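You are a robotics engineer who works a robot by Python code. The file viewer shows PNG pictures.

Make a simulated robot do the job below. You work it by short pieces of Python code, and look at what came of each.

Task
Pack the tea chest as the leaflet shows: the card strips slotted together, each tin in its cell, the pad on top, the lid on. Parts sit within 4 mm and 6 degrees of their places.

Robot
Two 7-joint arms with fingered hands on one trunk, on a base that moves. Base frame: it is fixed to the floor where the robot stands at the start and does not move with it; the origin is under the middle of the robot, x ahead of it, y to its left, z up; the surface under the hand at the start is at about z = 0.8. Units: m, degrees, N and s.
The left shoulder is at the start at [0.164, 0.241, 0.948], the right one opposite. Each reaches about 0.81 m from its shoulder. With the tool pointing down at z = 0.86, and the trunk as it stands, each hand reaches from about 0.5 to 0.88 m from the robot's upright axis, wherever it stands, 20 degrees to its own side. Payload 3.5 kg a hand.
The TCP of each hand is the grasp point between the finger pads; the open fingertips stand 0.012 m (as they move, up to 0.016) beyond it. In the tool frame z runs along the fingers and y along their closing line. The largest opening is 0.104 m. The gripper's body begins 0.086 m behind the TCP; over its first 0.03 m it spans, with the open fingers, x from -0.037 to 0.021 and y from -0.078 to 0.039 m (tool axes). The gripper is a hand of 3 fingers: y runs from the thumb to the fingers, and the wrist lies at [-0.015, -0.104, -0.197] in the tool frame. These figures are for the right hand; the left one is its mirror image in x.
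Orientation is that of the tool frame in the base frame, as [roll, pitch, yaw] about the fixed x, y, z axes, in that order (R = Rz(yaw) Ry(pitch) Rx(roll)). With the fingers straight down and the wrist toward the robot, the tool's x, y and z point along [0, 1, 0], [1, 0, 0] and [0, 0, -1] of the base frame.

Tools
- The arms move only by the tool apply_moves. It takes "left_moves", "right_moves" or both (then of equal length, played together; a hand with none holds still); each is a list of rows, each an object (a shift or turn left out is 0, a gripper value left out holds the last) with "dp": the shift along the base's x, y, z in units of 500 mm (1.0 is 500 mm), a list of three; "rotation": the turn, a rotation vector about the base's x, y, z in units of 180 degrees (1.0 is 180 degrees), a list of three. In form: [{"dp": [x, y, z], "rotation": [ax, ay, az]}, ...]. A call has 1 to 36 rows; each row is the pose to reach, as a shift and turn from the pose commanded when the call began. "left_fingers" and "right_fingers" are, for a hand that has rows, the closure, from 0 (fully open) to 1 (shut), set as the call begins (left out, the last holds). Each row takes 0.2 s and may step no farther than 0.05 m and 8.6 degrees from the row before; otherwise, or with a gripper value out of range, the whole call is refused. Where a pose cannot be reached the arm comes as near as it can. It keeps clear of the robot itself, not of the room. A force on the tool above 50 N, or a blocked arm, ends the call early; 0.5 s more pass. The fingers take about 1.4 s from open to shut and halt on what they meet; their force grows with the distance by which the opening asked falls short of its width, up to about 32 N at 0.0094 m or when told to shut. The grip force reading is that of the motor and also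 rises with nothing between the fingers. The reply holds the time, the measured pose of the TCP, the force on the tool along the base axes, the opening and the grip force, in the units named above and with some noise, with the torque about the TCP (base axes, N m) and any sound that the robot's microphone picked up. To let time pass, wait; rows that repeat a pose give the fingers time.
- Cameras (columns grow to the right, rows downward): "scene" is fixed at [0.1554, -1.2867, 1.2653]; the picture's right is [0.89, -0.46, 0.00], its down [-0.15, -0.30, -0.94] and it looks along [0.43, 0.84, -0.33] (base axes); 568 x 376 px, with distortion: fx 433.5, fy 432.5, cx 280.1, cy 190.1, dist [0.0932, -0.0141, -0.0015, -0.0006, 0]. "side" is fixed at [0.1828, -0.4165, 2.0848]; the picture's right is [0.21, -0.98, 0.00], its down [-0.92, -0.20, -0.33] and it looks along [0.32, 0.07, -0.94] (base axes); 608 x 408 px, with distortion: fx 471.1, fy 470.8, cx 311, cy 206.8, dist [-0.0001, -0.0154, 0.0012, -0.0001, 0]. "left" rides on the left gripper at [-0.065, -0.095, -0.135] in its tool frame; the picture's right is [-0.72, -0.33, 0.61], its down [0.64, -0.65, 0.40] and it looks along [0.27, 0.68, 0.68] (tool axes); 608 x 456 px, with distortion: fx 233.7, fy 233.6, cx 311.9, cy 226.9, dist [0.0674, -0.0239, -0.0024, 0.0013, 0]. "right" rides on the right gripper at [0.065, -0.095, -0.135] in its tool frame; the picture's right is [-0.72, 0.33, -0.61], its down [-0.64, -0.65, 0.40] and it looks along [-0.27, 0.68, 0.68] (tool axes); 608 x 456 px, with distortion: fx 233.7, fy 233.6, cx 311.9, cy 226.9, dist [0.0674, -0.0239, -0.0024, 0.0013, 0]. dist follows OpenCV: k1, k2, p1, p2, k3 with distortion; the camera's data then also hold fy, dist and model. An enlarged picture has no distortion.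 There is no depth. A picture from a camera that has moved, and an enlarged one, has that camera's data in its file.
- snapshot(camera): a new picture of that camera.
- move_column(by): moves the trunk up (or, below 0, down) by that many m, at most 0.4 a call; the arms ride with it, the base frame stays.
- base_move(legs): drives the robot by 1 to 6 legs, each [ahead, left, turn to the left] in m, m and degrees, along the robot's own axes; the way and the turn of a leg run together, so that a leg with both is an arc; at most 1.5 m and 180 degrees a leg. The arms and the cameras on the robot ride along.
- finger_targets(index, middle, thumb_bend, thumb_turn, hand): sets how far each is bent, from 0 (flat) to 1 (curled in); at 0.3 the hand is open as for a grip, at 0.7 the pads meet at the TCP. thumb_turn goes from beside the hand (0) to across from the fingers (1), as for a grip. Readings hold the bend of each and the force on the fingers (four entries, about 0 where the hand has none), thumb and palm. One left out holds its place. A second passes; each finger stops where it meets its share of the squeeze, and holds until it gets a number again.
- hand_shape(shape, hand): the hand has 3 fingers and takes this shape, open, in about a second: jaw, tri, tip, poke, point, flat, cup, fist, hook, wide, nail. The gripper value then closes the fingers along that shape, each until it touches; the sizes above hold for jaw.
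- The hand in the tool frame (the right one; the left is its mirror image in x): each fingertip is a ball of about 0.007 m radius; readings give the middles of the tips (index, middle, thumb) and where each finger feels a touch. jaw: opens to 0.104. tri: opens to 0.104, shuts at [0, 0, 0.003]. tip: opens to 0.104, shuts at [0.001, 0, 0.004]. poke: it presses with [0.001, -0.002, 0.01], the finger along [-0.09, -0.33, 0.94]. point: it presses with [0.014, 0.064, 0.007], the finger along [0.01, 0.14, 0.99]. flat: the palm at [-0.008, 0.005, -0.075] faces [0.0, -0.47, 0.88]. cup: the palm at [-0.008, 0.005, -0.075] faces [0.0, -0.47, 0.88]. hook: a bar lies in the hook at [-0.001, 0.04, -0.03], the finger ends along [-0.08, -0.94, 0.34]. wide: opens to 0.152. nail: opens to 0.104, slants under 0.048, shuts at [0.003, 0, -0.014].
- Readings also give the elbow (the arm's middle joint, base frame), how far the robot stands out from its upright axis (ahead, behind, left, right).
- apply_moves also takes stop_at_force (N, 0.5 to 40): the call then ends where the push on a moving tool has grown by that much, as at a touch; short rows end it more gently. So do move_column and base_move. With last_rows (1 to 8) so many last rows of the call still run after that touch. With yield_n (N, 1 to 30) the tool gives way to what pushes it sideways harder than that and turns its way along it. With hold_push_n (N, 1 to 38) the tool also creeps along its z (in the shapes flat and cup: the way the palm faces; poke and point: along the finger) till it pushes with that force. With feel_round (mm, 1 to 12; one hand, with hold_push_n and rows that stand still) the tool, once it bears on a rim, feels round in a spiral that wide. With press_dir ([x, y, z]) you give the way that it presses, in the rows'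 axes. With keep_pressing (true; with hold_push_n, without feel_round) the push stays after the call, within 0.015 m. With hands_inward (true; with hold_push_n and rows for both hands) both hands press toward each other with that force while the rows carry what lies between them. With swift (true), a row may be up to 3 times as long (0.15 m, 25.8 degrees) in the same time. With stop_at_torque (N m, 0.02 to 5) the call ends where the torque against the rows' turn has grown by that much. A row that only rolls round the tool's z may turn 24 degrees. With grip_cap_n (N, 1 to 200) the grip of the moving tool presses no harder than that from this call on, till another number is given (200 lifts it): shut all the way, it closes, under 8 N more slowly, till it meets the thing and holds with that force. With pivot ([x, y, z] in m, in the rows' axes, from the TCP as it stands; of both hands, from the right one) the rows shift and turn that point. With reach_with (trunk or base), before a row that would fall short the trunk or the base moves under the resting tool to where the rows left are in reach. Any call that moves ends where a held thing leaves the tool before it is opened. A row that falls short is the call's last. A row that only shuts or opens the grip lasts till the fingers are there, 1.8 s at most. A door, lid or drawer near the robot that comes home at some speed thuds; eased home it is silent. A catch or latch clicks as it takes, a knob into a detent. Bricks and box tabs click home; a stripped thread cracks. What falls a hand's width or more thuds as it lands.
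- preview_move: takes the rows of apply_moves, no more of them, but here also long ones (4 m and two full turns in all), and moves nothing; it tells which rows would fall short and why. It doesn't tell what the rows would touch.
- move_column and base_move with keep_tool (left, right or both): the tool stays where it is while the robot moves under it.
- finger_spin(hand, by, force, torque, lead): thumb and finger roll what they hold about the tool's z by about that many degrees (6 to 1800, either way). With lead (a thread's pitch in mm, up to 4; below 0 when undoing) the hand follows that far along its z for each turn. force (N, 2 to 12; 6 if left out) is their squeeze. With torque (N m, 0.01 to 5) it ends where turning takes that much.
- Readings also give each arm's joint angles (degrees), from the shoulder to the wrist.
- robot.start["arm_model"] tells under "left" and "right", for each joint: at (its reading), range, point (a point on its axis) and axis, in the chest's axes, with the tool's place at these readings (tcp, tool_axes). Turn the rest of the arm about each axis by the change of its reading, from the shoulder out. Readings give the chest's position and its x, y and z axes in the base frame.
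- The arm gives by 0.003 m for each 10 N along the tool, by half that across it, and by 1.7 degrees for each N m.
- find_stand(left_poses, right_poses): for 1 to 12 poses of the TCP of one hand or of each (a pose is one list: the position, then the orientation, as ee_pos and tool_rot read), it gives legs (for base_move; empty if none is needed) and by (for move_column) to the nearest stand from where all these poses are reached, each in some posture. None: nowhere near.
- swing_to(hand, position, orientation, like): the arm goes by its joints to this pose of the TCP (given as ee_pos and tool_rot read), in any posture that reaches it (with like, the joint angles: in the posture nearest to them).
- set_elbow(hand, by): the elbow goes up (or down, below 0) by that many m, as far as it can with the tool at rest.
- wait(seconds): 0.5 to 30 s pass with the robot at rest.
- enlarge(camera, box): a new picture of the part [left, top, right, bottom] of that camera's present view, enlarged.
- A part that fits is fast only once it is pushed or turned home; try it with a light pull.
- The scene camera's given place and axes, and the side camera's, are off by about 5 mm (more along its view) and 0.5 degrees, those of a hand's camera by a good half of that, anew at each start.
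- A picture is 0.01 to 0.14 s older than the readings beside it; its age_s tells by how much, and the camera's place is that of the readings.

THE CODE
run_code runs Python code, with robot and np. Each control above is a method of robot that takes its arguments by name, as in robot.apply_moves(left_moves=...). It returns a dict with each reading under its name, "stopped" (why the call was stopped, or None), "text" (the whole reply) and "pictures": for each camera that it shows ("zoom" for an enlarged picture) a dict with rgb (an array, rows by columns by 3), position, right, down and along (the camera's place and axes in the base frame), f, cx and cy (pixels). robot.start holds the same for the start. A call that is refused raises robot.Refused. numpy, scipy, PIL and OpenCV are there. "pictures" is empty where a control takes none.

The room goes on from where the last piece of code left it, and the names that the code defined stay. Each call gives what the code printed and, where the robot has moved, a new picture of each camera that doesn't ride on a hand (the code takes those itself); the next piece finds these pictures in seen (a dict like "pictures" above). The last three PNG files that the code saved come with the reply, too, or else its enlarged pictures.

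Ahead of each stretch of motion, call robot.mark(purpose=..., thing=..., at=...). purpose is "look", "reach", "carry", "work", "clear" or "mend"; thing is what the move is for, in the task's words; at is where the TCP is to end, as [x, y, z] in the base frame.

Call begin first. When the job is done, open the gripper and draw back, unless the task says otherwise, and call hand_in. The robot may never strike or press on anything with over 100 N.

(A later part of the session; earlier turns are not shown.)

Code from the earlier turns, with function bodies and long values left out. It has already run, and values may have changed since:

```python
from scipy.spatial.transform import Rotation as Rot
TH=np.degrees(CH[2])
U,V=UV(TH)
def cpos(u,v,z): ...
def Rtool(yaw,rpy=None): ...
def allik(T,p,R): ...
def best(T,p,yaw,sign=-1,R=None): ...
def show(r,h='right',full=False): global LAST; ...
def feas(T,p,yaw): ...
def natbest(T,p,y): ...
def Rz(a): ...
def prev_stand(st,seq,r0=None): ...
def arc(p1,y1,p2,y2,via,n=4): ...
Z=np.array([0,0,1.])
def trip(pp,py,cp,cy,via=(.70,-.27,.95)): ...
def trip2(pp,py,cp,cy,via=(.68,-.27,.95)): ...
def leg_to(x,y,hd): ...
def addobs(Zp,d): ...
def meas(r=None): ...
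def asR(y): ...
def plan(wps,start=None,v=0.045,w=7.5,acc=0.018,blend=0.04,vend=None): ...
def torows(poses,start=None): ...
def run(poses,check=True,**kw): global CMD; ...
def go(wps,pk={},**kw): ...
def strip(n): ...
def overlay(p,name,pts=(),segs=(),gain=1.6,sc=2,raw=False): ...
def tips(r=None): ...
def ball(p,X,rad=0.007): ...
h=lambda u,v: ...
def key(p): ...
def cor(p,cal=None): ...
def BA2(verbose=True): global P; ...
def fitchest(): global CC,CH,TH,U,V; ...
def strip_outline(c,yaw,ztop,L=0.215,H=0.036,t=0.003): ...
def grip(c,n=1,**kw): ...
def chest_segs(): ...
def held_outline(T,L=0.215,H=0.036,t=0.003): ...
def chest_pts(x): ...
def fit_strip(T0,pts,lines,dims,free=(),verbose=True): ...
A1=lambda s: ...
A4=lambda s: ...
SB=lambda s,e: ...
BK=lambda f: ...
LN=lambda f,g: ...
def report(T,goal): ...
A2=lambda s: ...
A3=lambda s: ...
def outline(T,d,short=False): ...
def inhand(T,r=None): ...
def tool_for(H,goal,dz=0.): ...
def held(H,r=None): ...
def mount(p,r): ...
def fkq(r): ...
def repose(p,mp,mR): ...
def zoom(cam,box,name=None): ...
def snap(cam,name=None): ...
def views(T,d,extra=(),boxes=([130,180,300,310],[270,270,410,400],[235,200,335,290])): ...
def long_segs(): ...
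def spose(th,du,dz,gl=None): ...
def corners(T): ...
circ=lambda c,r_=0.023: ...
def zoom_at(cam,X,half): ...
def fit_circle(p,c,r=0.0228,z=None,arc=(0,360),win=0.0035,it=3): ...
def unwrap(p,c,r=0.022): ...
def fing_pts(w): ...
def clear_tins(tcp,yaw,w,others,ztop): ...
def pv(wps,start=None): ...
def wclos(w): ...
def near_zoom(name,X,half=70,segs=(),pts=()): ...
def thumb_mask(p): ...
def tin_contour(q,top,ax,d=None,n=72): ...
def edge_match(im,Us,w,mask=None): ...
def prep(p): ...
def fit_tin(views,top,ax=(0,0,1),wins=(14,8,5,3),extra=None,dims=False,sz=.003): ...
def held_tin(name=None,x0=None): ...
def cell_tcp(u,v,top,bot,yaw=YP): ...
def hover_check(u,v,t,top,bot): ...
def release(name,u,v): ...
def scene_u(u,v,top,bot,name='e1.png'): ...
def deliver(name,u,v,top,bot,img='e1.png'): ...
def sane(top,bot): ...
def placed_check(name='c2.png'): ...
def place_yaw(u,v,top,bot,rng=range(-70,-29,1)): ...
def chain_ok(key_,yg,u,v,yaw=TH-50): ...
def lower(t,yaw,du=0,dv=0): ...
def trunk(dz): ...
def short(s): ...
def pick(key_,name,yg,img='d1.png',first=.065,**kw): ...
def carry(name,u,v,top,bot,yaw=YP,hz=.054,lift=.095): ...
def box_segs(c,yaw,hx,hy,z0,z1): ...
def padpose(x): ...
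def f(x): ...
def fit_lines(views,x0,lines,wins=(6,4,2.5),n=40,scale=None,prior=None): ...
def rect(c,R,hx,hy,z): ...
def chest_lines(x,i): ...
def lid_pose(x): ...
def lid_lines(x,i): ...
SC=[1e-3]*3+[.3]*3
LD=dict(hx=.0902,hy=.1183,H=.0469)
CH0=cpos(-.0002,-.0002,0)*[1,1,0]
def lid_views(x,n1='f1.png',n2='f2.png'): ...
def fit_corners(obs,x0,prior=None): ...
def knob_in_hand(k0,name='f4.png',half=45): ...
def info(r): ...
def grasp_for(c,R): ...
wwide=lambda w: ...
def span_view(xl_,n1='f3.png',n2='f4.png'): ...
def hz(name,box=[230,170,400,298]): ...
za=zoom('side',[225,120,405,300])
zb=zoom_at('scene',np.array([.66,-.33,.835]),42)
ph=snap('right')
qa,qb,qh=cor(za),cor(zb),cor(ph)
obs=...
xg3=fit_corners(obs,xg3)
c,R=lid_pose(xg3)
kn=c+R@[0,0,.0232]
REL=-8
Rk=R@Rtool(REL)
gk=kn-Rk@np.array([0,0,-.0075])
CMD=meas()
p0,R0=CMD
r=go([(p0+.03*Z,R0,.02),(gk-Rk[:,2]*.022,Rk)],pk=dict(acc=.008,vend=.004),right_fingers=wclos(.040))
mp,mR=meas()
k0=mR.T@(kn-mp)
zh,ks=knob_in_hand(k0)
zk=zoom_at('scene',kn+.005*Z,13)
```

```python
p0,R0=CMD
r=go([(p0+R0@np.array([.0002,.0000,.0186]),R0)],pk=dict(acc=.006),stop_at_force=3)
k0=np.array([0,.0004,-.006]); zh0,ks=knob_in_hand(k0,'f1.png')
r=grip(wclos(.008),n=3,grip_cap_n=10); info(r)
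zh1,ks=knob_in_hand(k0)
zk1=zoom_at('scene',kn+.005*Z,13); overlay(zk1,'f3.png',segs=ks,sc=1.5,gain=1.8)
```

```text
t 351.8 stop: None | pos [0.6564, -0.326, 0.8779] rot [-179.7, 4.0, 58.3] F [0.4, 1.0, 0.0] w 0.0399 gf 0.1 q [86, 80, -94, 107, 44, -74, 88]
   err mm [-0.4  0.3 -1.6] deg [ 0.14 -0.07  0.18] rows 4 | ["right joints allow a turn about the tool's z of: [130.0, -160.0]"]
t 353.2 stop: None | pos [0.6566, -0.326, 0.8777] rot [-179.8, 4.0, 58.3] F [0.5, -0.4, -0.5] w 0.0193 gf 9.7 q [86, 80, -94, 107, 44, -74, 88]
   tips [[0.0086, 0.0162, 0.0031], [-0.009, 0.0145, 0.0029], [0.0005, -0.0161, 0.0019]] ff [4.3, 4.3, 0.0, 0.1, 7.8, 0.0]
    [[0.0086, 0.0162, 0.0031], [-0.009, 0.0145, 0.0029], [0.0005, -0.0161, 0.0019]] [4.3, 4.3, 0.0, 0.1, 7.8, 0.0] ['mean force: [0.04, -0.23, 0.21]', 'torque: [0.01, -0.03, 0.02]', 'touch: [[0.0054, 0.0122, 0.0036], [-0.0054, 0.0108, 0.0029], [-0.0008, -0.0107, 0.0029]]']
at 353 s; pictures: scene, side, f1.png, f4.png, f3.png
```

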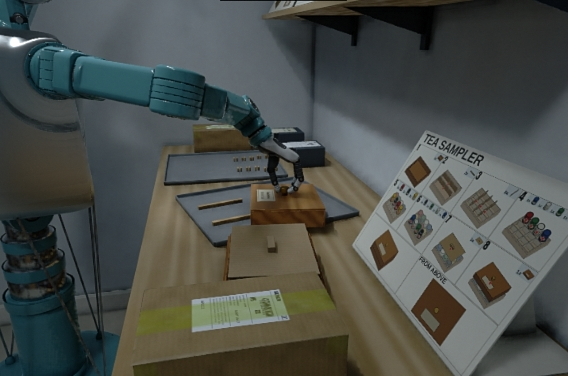

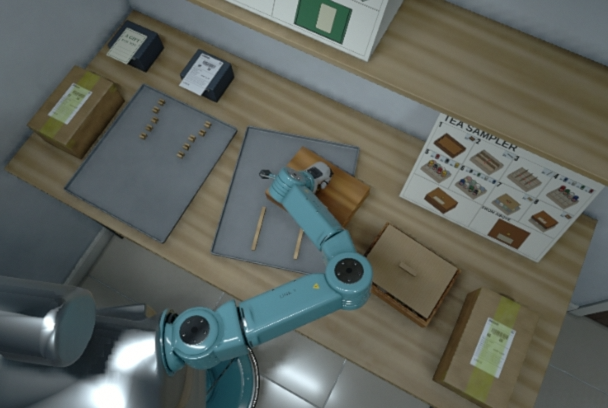

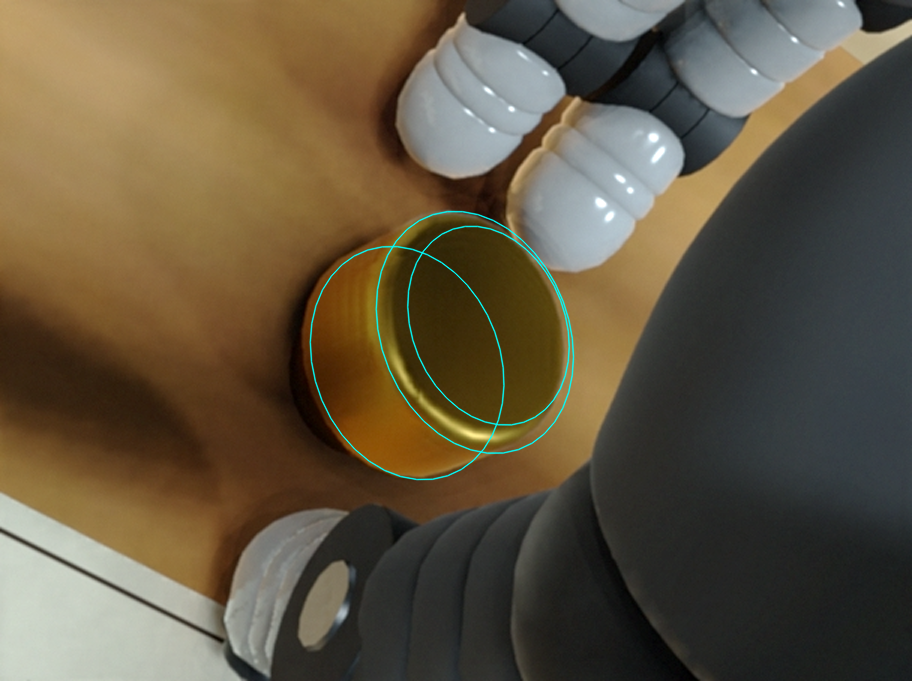

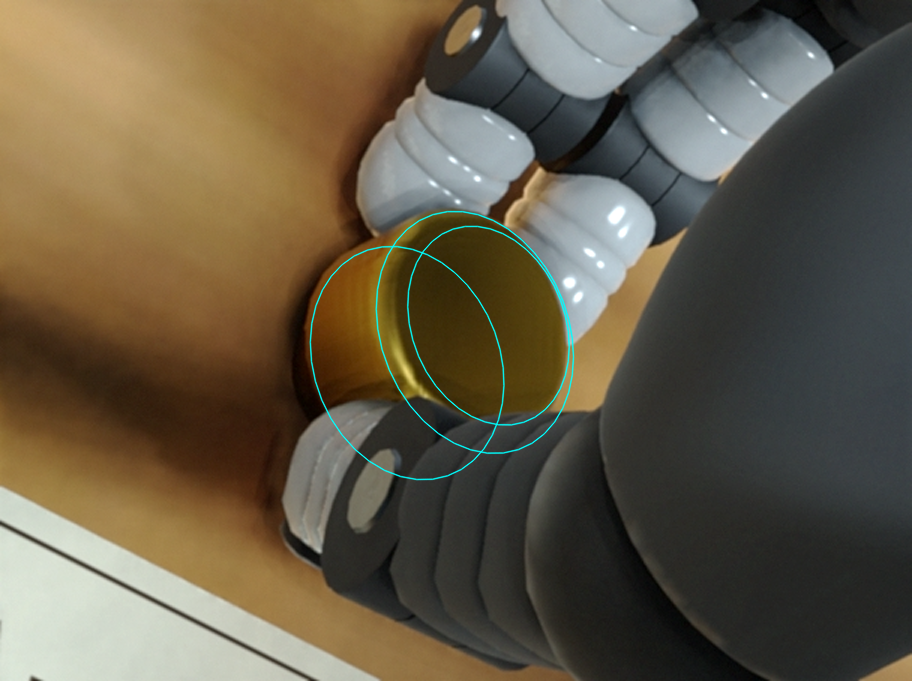

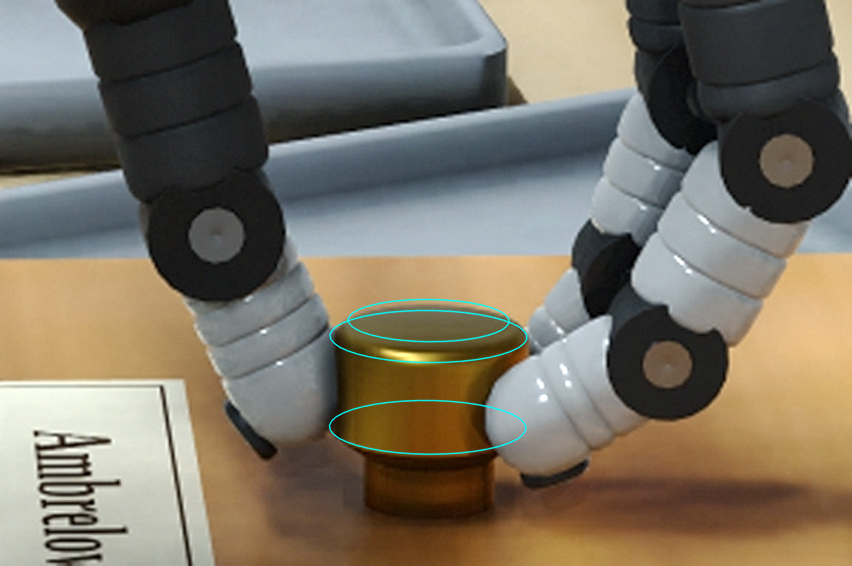

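```python
p0,R0=CMD
r=run([(p0+z*Z,R0) for z in (.002,.0045,.006,.006,.006,.006)]); info(r)
zh2,ks=knob_in_hand(k0)
zk2=zoom_at('scene',kn+.005*Z,13); overlay(zk2,'f3.png',segs=ks,sc=1.5,gain=1.8)
```

```text
t 354.5 stop: None | pos [0.6554, -0.326, 0.8842] rot [-179.7, 4.0, 58.3] F [-0.1, 0.1, -1.8] w 0.0192 gf 10.4 q [86, 80, -94, 108, 45, -75, 88]
   err mm [-1.4  0.3 -1.3] deg [ 0.14 -0.07  0.18] rows 6 | ["right joints allow a turn about the tool's z of: [130.0, -160.0]"]
    [[0.0086, 0.0162, 0.0031], [-0.009, 0.0145, 0.0029], [0.0005, -0.0161, 0.0019]] [4.2, 4.1, 0.0, 0.0, 7.5, 0.0] ['mean force: [-0.02, -0.06, -2.77]', 'torque: [-0.01, 0.03, -0.02]', 'touch: [[0.0058, 0.0119, 0.0042], [-0.0046, 0.0106, 0.0028], [0.0003, -0.0109, 0.0027]]']
at 355 s; pictures: scene, side, f4.png, f3.png
```

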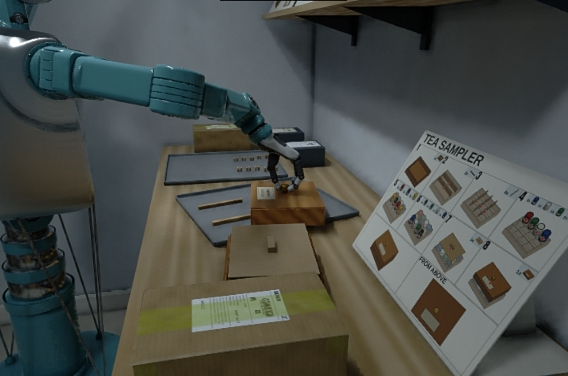

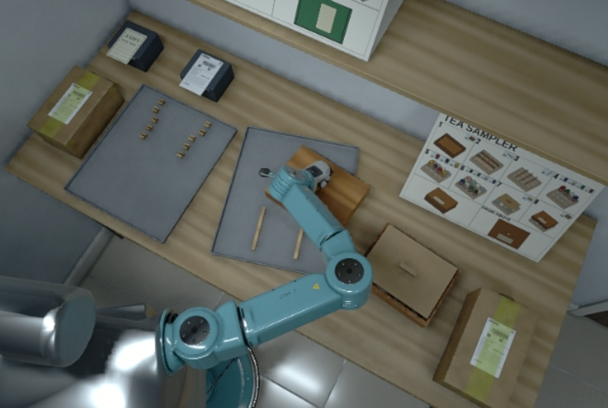

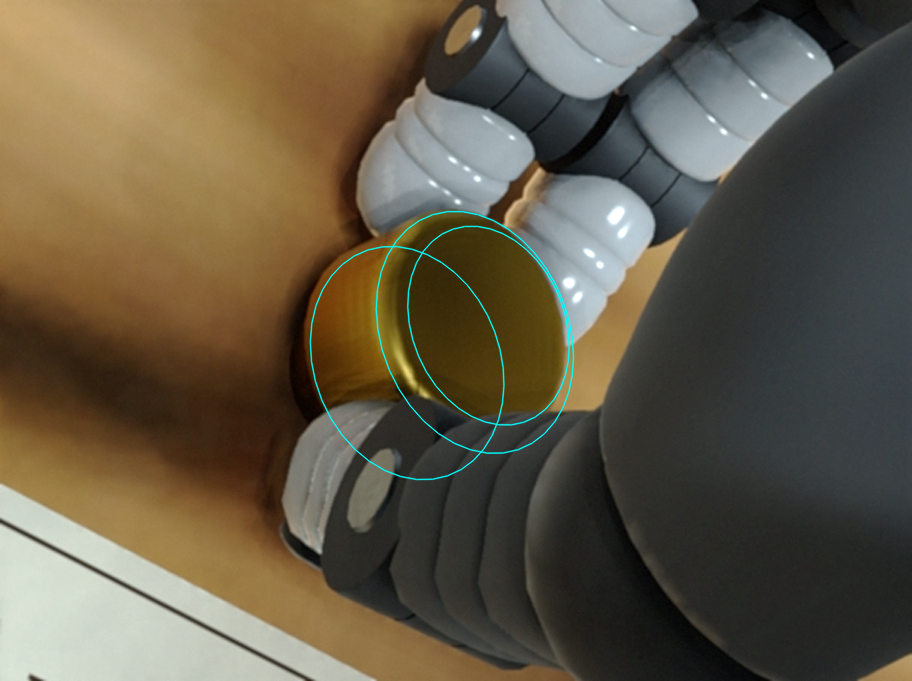

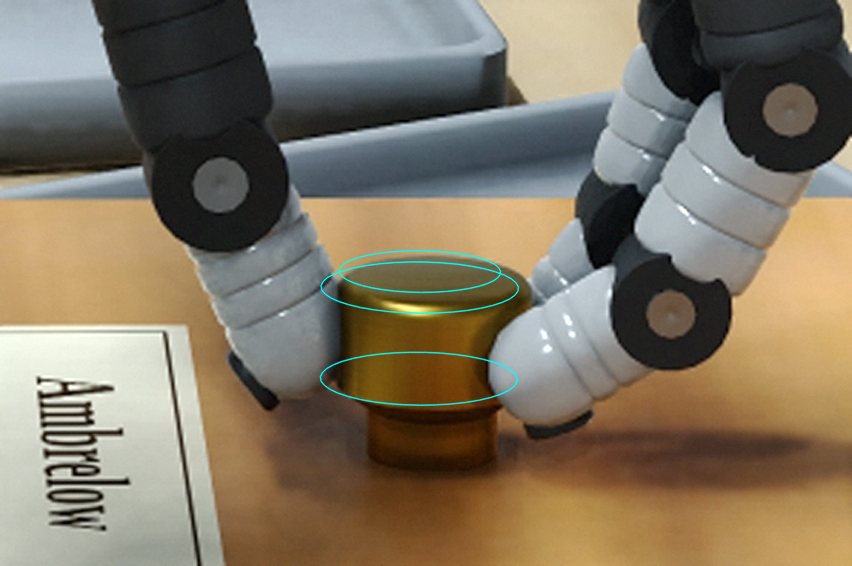

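```python
p0,R0=CMD
dR=Rz(TH-.04)@(Rz(xg3[5])@Rot.from_rotvec(np.radians([xg3[3]+1.0,xg3[4],0])).as_matrix()).T
R1=dR@R0
poses=plan([(p0+.012*Z,R1)],acc=.003,vend=.002); poses+= [poses[-1]]*4
r=run(poses); info(r)
zh3,ks=knob_in_hand(k0)
mp,mR=meas(); xg4=np.r_[mp-[0,0,.0172],0,0,TH]
za=zoom('side',[225,120,405,300]); zb=zoom_at('scene',np.array([.66,-.33,.85]),42)
overlay(zb,'g2.png',segs=[np.array(l) for l in lid_lines(xg4,1)],sc=2,gain=1.8)
overlay(za,'g1.png',segs=[np.array(l) for l in lid_lines(xg4,0)],sc=2,gain=1.3)
```

```text
t 356.4 stop: None | pos [0.6555, -0.3247, 0.8955] rot [-179.8, 1.2, 58.3] F [-1.0, 0.1, -2.7] w 0.0191 gf 9.9 q [87, 82, -92, 109, 46, -74, 88]
   err mm [-1.3  1.6 -2. ] deg [-0.    0.4  -0.17] rows 9 | ["right joints allow a turn about the tool's z of: [130.0, -160.0]"]
    [[0.0086, 0.0162, 0.0031], [-0.009, 0.0145, 0.0029], [0.0005, -0.0161, 0.0019]] [4.1, 4.2, 0.0, 0.0, 7.6, 0.0] ['mean force: [-0.29, 0.24, -2.37]', 'torque: [-0.02, 0.03, 0.0]', 'touch: [[0.0066, 0.0127, 0.0046], [-0.0057, 0.0109, 0.0037], [-0.0006, -0.0114, 0.0033]]']
at 356 s; pictures: scene, side, f4.png, g2.png, g1.png
```

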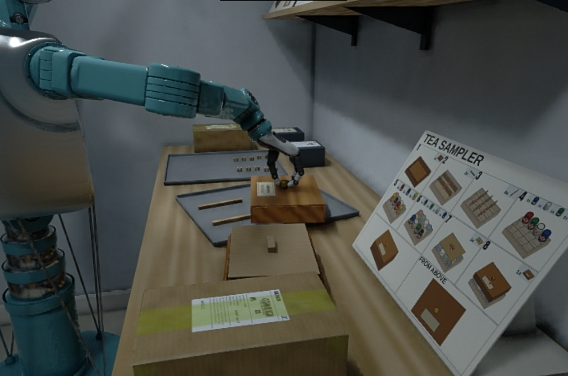

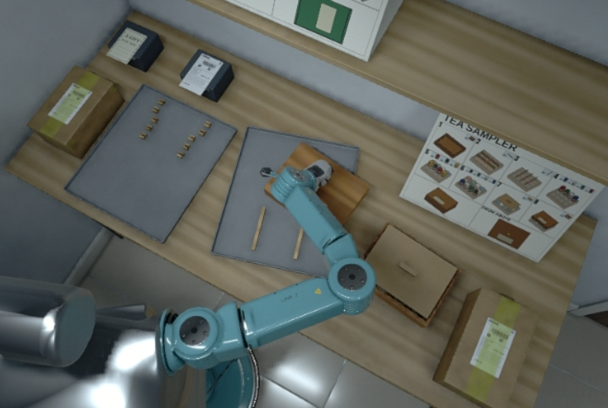

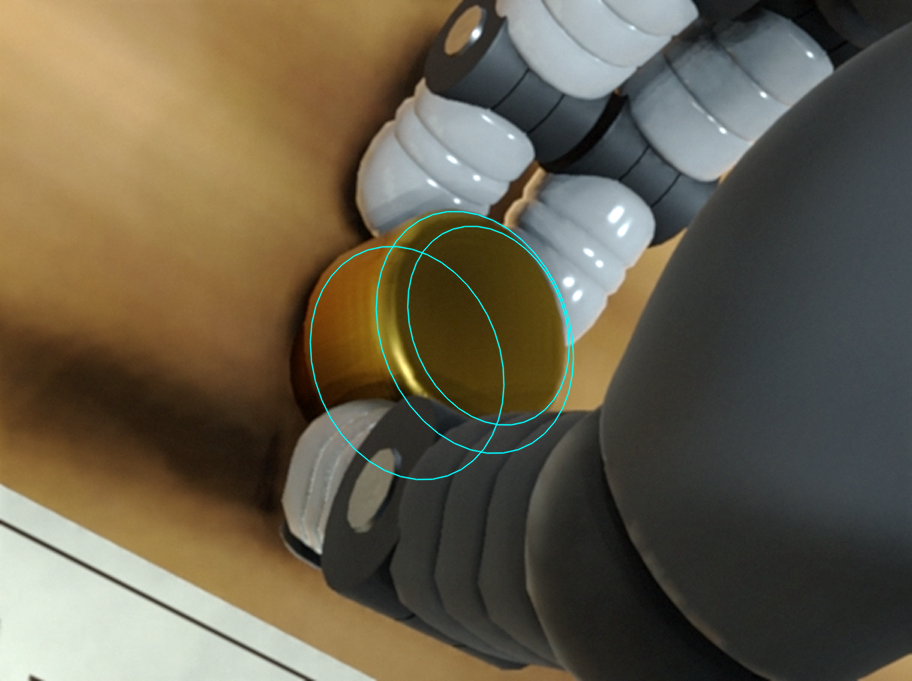

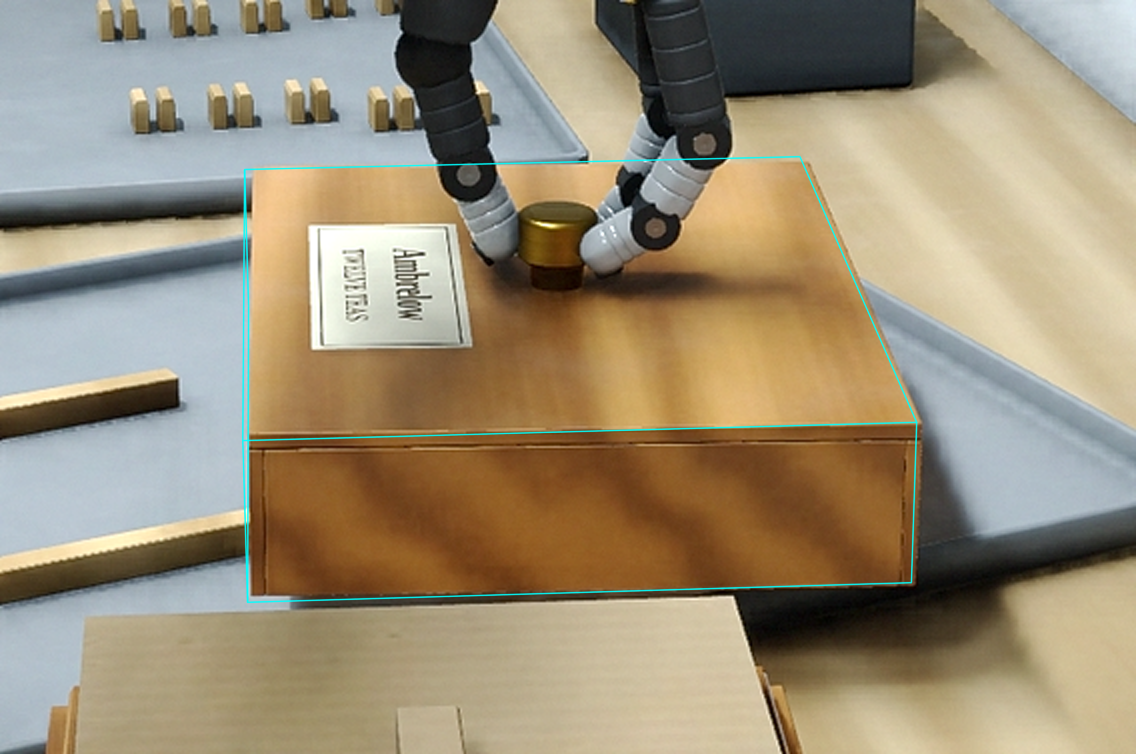

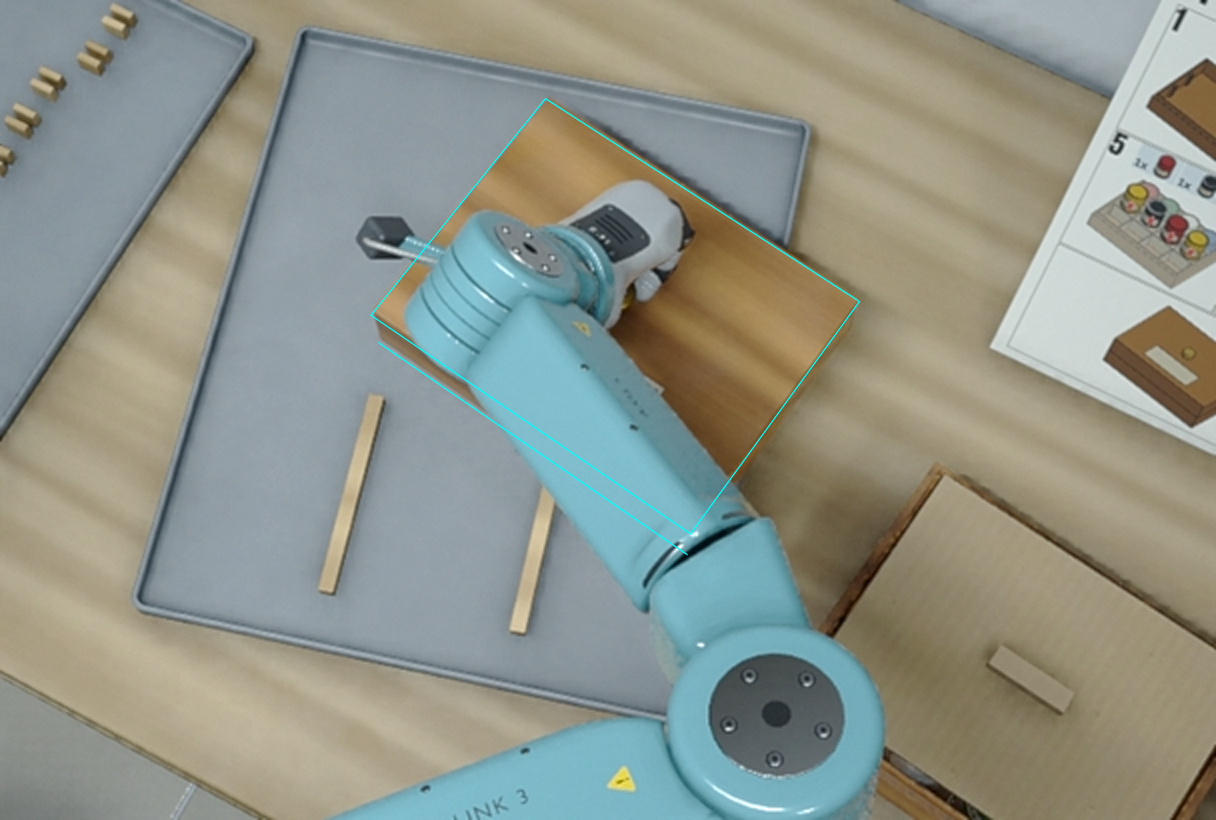

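```python
p0,R0=CMD; l0=np.array([.6564,-.3252,.8783]); LT=.845+LD['H']
R1=Rot.from_rotvec(np.radians(.5*U-.5*V)).as_matrix()@R0
tl=CH0+[0,0,LT]+(p0-l0); print(tl)
robot.mark(purpose='carry',thing='lid',at=[float(x) for x in tl])
w1=p0+.04*Z; w2=tl+.045*U+.235*V+.055*Z
r=go([(w1,R0,.03),(w2,R1,.04),(tl+.055*Z,R1,.02),(tl+.036*Z,R1)],pk=dict(acc=.003,vend=.002,v=.026)); info(r)
x0=np.r_[CH0[:2],LT+.036,0,0,TH]
za,zb=lid_views(x0)
zh3,ks=knob_in_hand(k0)
```

```text
[ 0.4818 -0.6071  0.9111]
t 361.5 stop: None | pos [0.4812, -0.6086, 0.9452] rot [179.6, 0.5, 58.3] F [-0.7, 0.5, -2.5] w 0.0191 gf 10.1 q [95, 129, -95, 102, 72, -48, 30]
   err mm [-0.6 -1.5 -1.9] deg [ 0.02  0.18 -0.16] rows 24 | ["right joints allow a turn about the tool's z of: [130.0, -110.0]"]
    [[0.0086, 0.0162, 0.0031], [-0.009, 0.0145, 0.0029], [0.0005, -0.0161, 0.0019]] [4.1, 4.3, 0.0, 0.1, 7.7, 0.0] ['torque: [0.02, -0.04, -0.02]', 'touch: [[0.0058, 0.0119, 0.004], [-0.0064, 0.0112, 0.0043], [0.0001, -0.0105, 0.0032]]']
at 361 s; pictures: scene, side, f1.png, f2.png, f4.png
```

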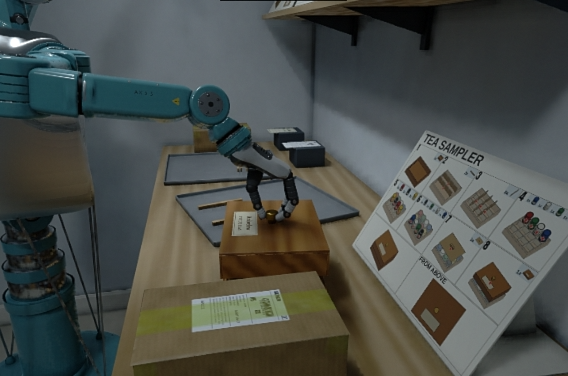

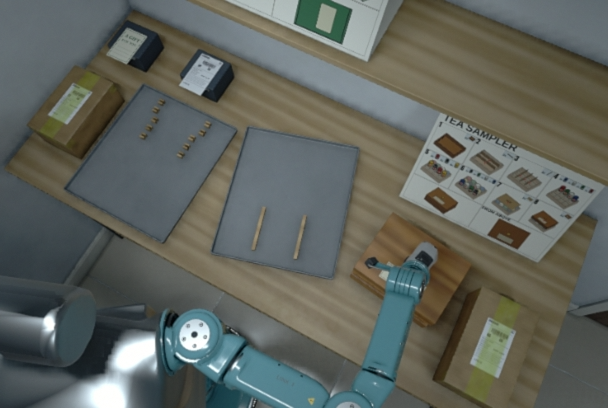

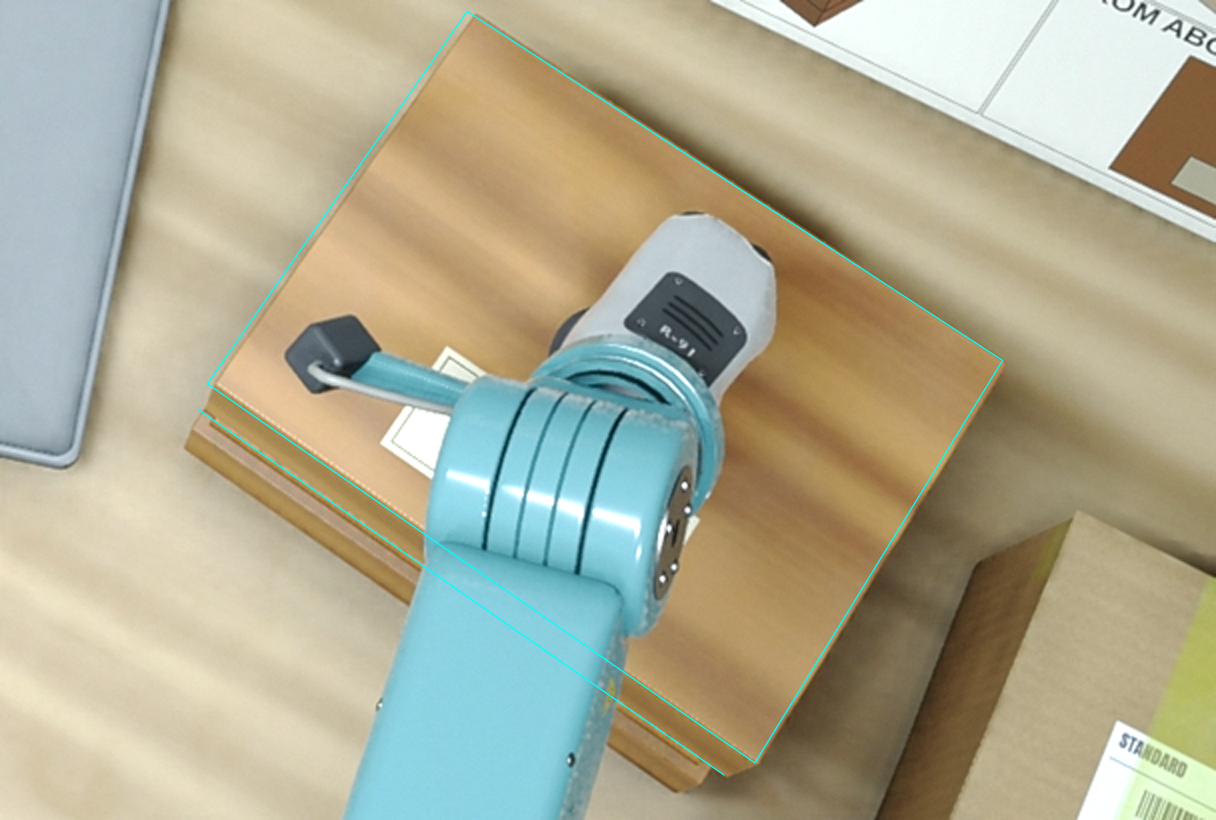

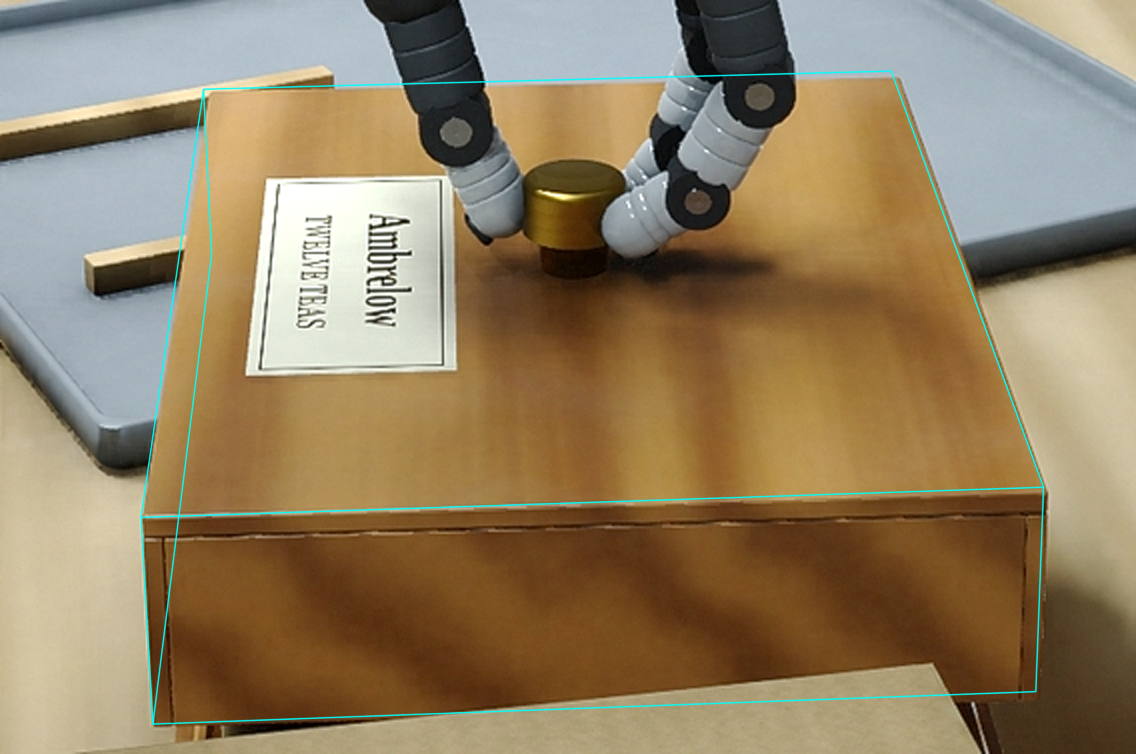

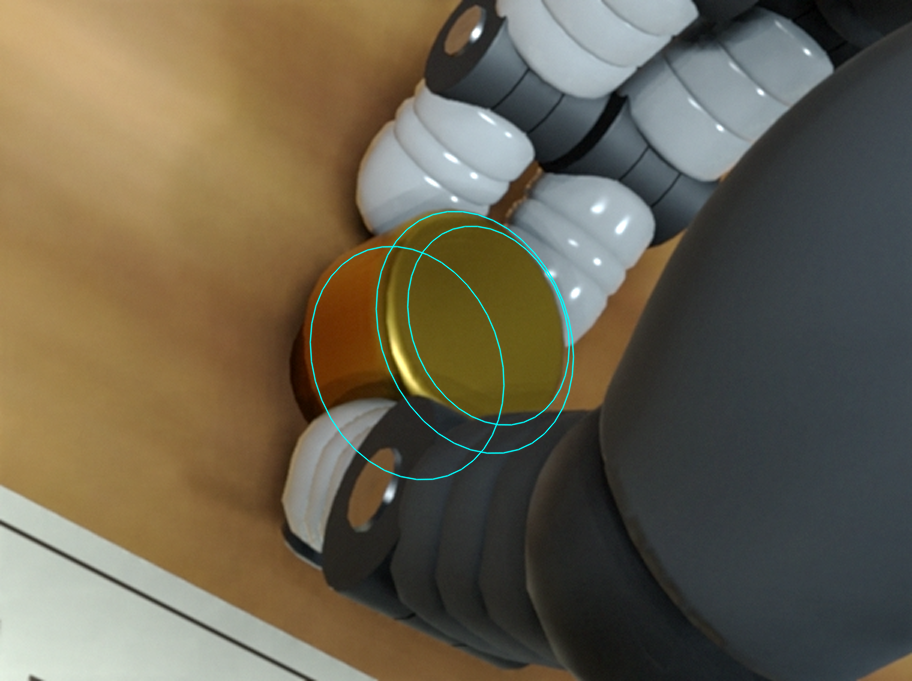

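```python
qa,qb=cor(za),cor(zb)
obs=[(qa,(1,1,0),(474,13),1),(qa,(1,-1,0),(1003,364),1),(qa,(-1,-1,0),(761,764),1),(qa,(-1,1,0),(215,386),1),(qa,(-1,1,1),(205,412),1),(qa,(-1,-1,1),(729,777),1),
     (qb,(-1,1,0),(208,93),1),(qb,(1,1,0),(900,78),1),(qb,(1,-1,0),(1047,491),1),(qb,(-1,-1,0),(143,515),1),(qb,(-1,-1,1),(154,724),1),(qb,(1,-1,1),(1037,697),1)]
x1=fit_corners(obs,x0)
def lid_lines2(x,i):
    c,R=lid_pose(x); hx,hy,H=(x[6:9] if len(x)>6 else (LD['hx'],LD['hy'],LD['H'])); T=rect(c,R,hx,hy,0); B=rect(c,R,hx,hy,-H)
    part=lambda A,B_,a,b:(A+(B_-A)*a,A+(B_-A)*b)
    if i==0: return [(T[1,1],T[-1,1]),(T[1,1],T[1,-1]),(B[1,-1],B[-1,-1]),part(T[-1,1],T[-1,-1],0,.38),part(T[-1,1],T[-1,-1],.8,1),part(B[-1,1],B[-1,-1],0,.38),part(B[-1,1],B[-1,-1],.82,1)]
    return [(T[-1,1],T[-1,-1]),(T[1,1],T[1,-1]),part(T[-1,1],T[1,1],0,.25),part(T[-1,1],T[1,1],.86,1),(T[-1,-1],T[1,-1]),(T[-1,-1],B[-1,-1]),(T[1,-1],B[1,-1])]
def rel(x):
    c,R=lid_pose(x); b=c-R[:,2]*LD['H']; d=b-CH0
    print('   skirt centre off u,v mm %.2f %.2f  bottom z %.4f  tilt U,V %.2f %.2f  yaw off %.2f'%(d@U*1000,d@V*1000,b[2],x[3],x[4],x[5]-(TH-.04)))
rel(x1)
x2,per=fit_lines([(za,None),(zb,None)],x1,lid_lines2,wins=(2.5,2,1.5),scale=SC); rel(x2); print(per)
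x3,per=fit_lines([(za,None),(zb,None)],np.r_[x1,LD['hx'],LD['hy'],LD['H']],lid_lines2,wins=(2.5,2,1.5),scale=SC+[1e-3]*3,prior=lambda x:[(x[8]-LD['H'])/.0005]); rel(x3); print(x3[6:],per)
for p,n,i in ((za,'f1.png',0),(zb,'f2.png',1)): overlay(p,n,segs=[np.array(l) for l in lid_lines2(x2,i)],sc=2,gain=1.7)
```

```text
[  0.4814  -0.6083   0.9278  -0.3953   0.3249 -23.6822] [-0.3 -0.   2.9 -0.7 -0.3 -0.  -1.1 -1.2 -0.9 -1.   0.4  0.1 -0.1 -0.2 -1.6  0.4  0.3  0.2 -0.5  0.3 -0.7 -0.   0.9  0.1]
   skirt centre off u,v mm 0.64 -2.47  bottom z 0.8809  tilt U,V -0.40 0.32  yaw off -0.16
   skirt centre off u,v mm 0.92 -2.02  bottom z 0.8807  tilt U,V -0.11 0.13  yaw off -0.28
[[(27, 0.1), (40, 0.27), (1, 0.58), (40, 0.26), (40, 0.24), (2, -0.22), (27, -0.75)], [(39, -0.24), (40, -0.23), (34, -0.14), (40, 0.41), (40, -0.11), (40, -0.22), (35, 0.19)]]
   skirt centre off u,v mm 0.94 -1.38  bottom z 0.8804  tilt U,V 0.01 0.21  yaw off -0.25
[0.0904 0.1178 0.0545] [[(26, 0.07), (39, 0.3), (0, None), (40, 0.15), (40, -0.07), (39, -0.14), (33, -0.12)], [(39, -0.07), (40, -0.14), (35, -0.32), (40, 0.29), (40, -0.05), (37, 0.23), (28, -0.04)]]
at 361 s; pictures: f1.png, f2.png
```

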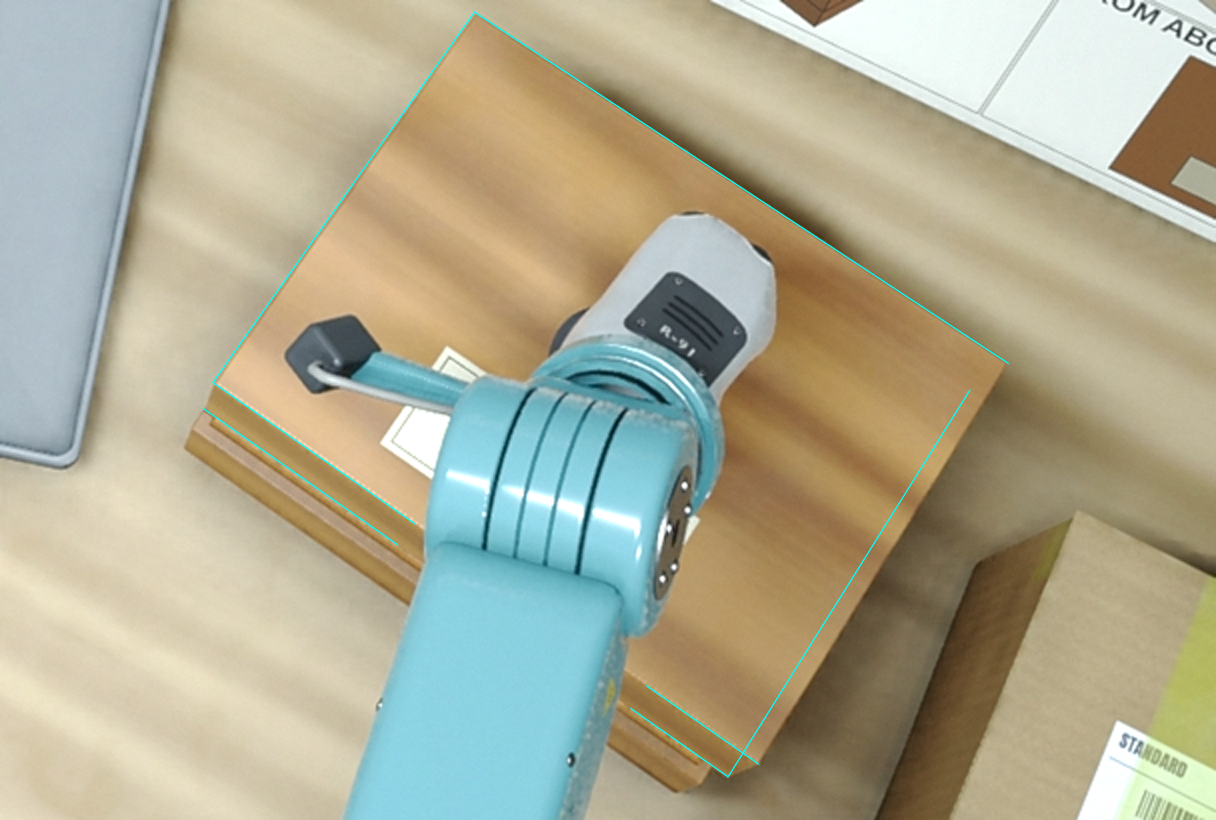

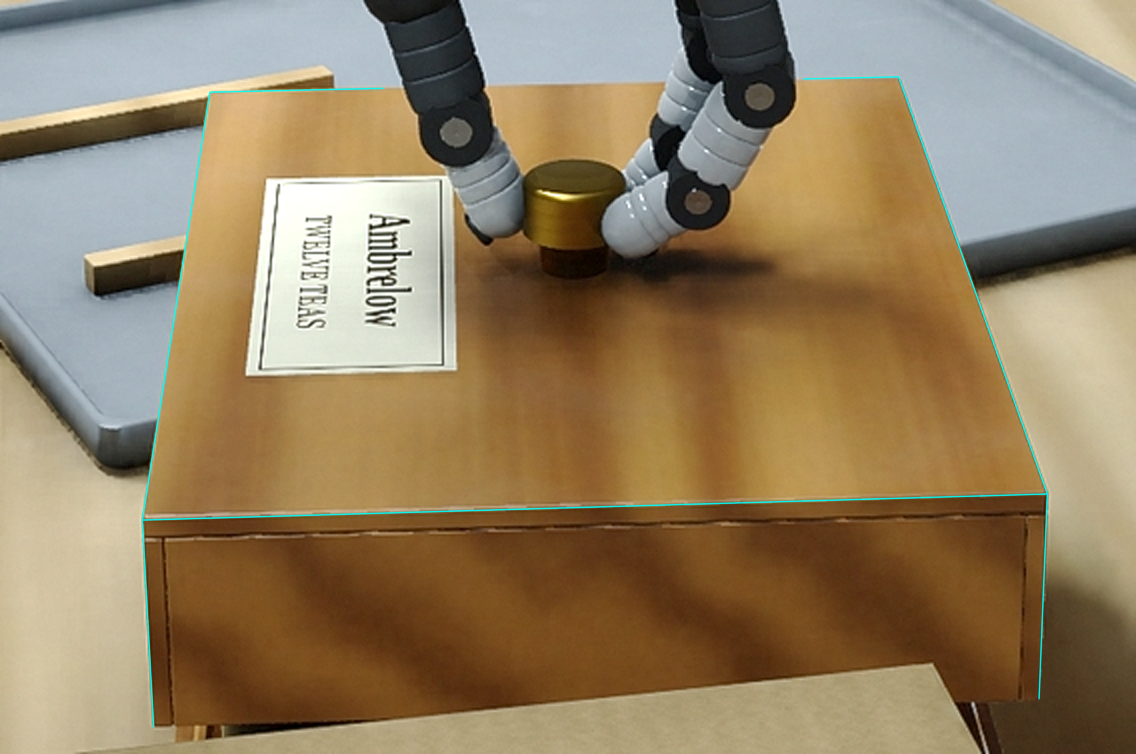

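```python
def lid_lines2(x,i):
    c,R=lid_pose(x); hx,hy,H=(x[6:9] if len(x)>6 else (LD['hx'],LD['hy'],LD['H'])); T=rect(c,R,hx,hy,0); B=rect(c,R,hx,hy,-H)
    part=lambda A,B_,a,b:(A+(B_-A)*a,A+(B_-A)*b)
    if i==0: return [(T[1,1],T[-1,1]),(T[1,1],T[1,-1]),(T[1,-1],T[-1,-1]),part(T[-1,1],T[-1,-1],0,.38),part(T[-1,1],T[-1,-1],.8,1)]
    return [(T[-1,1],T[-1,-1]),(T[1,1],T[1,-1]),part(T[-1,1],T[1,1],0,.25),part(T[-1,1],T[1,1],.86,1),(T[-1,-1],T[1,-1]),part(T[-1,-1],B[-1,-1],0,.8),part(T[1,-1],B[1,-1],0,.8)]
def lid_fit(za,zb,x1,wins=(3,2,1.5)):
    x3,per=fit_lines([(za,None),(zb,None)],np.r_[x1[:6],.0904,.1179,LD['H']],lid_lines2,wins=wins,scale=SC+[1e-3]*3,prior=lambda x:[(x[8]-LD['H'])/1e-6]); rel(x3); print('   ',np.round(x3[6:],4),per); return x3
x3=lid_fit(za,zb,x1)
def lid_step(x,zb_):
    """hand pose that puts the lid square over the chest with its skirt at height zb_"""
    c,R=lid_pose(x); dR=Rz(TH-.04)@R.T; p0,R0=CMD
    return CH0+[0,0,zb_+LD['H']]+dR@(p0-c),dR@R0
pn,Rn=lid_step(x3,.8560); print(np.round((pn-CMD[0])*1000,1))
r=go([(pn+.018*Z,Rn,.003),(pn,Rn)],pk=dict(acc=.003,vend=.002),stop_at_force=2); info(r)
x0=np.r_[CH0[:2],.856+LD['H'],0,0,TH-.04]
za=zoom('side',[345,210,480,332]); zb=zoom_at('scene',cpos(0,0,x0[2]-.03),46)
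x4=lid_fit(za,zb,x0,wins=(4,2.5,1.5))
for p,n,i in ((za,'f1.png',0),(zb,'f2.png',1)): overlay(p,n,segs=[np.array(l) for l in lid_lines2(x4,i)],sc=2,gain=1.7)
```

```text
skirt centre off u,v mm 0.94 -1.79  bottom z 0.8806  tilt U,V -0.06 0.19  yaw off -0.28
    [0.0903 0.1181 0.0469] [[(26, 0.05), (36, 0.25), (40, -0.28), (40, 0.36), (40, 0.22)], [(40, -0.13), (40, -0.17), (36, -0.21), (40, 0.18), (40, -0.17), (40, -0.3), (37, 0.12)]]
[ -0.4   2.  -24.6]
t 363.1 stop: None | pos [0.4831, -0.6051, 0.9199] rot [179.1, 0.5, 58.8] F [0.3, 0.0, -1.4] w 0.0191 gf 9.9 q [96, 129, -100, 102, 69, -44, 33]
   err mm [ 1.7 -0.  -2.6] deg [-0.22 -0.05  0.06] rows 6 | ["right joints allow a turn about the tool's z of: [170.0, -100.0]"]
    [[0.0086, 0.0162, 0.0031], [-0.009, 0.0145, 0.0029], [0.0005, -0.0161, 0.0019]] [4.2, 4.4, 0.1, 0.1, 7.6, 0.0] ['torque: [-0.01, 0.01, 0.03]', 'touch: [[0.0061, 0.0123, 0.0037], [-0.006, 0.0109, 0.0034], [0.0001, -0.0116, 0.0032]]']
   skirt centre off u,v mm 1.01 1.23  bottom z 0.8553  tilt U,V -0.17 -0.17  yaw off 0.22
    [0.0904 0.1181 0.0469] [[(24, 0.03), (39, 0.35), (40, 0.05), (40, 0.34), (40, 0.23)], [(40, -0.12), (40, -0.06), (40, -0.19), (40, 0.23), (40, -0.24), (30, -0.26), (35, -0.21)]]
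at 363 s; pictures: scene, side, f1.png, f2.png
```

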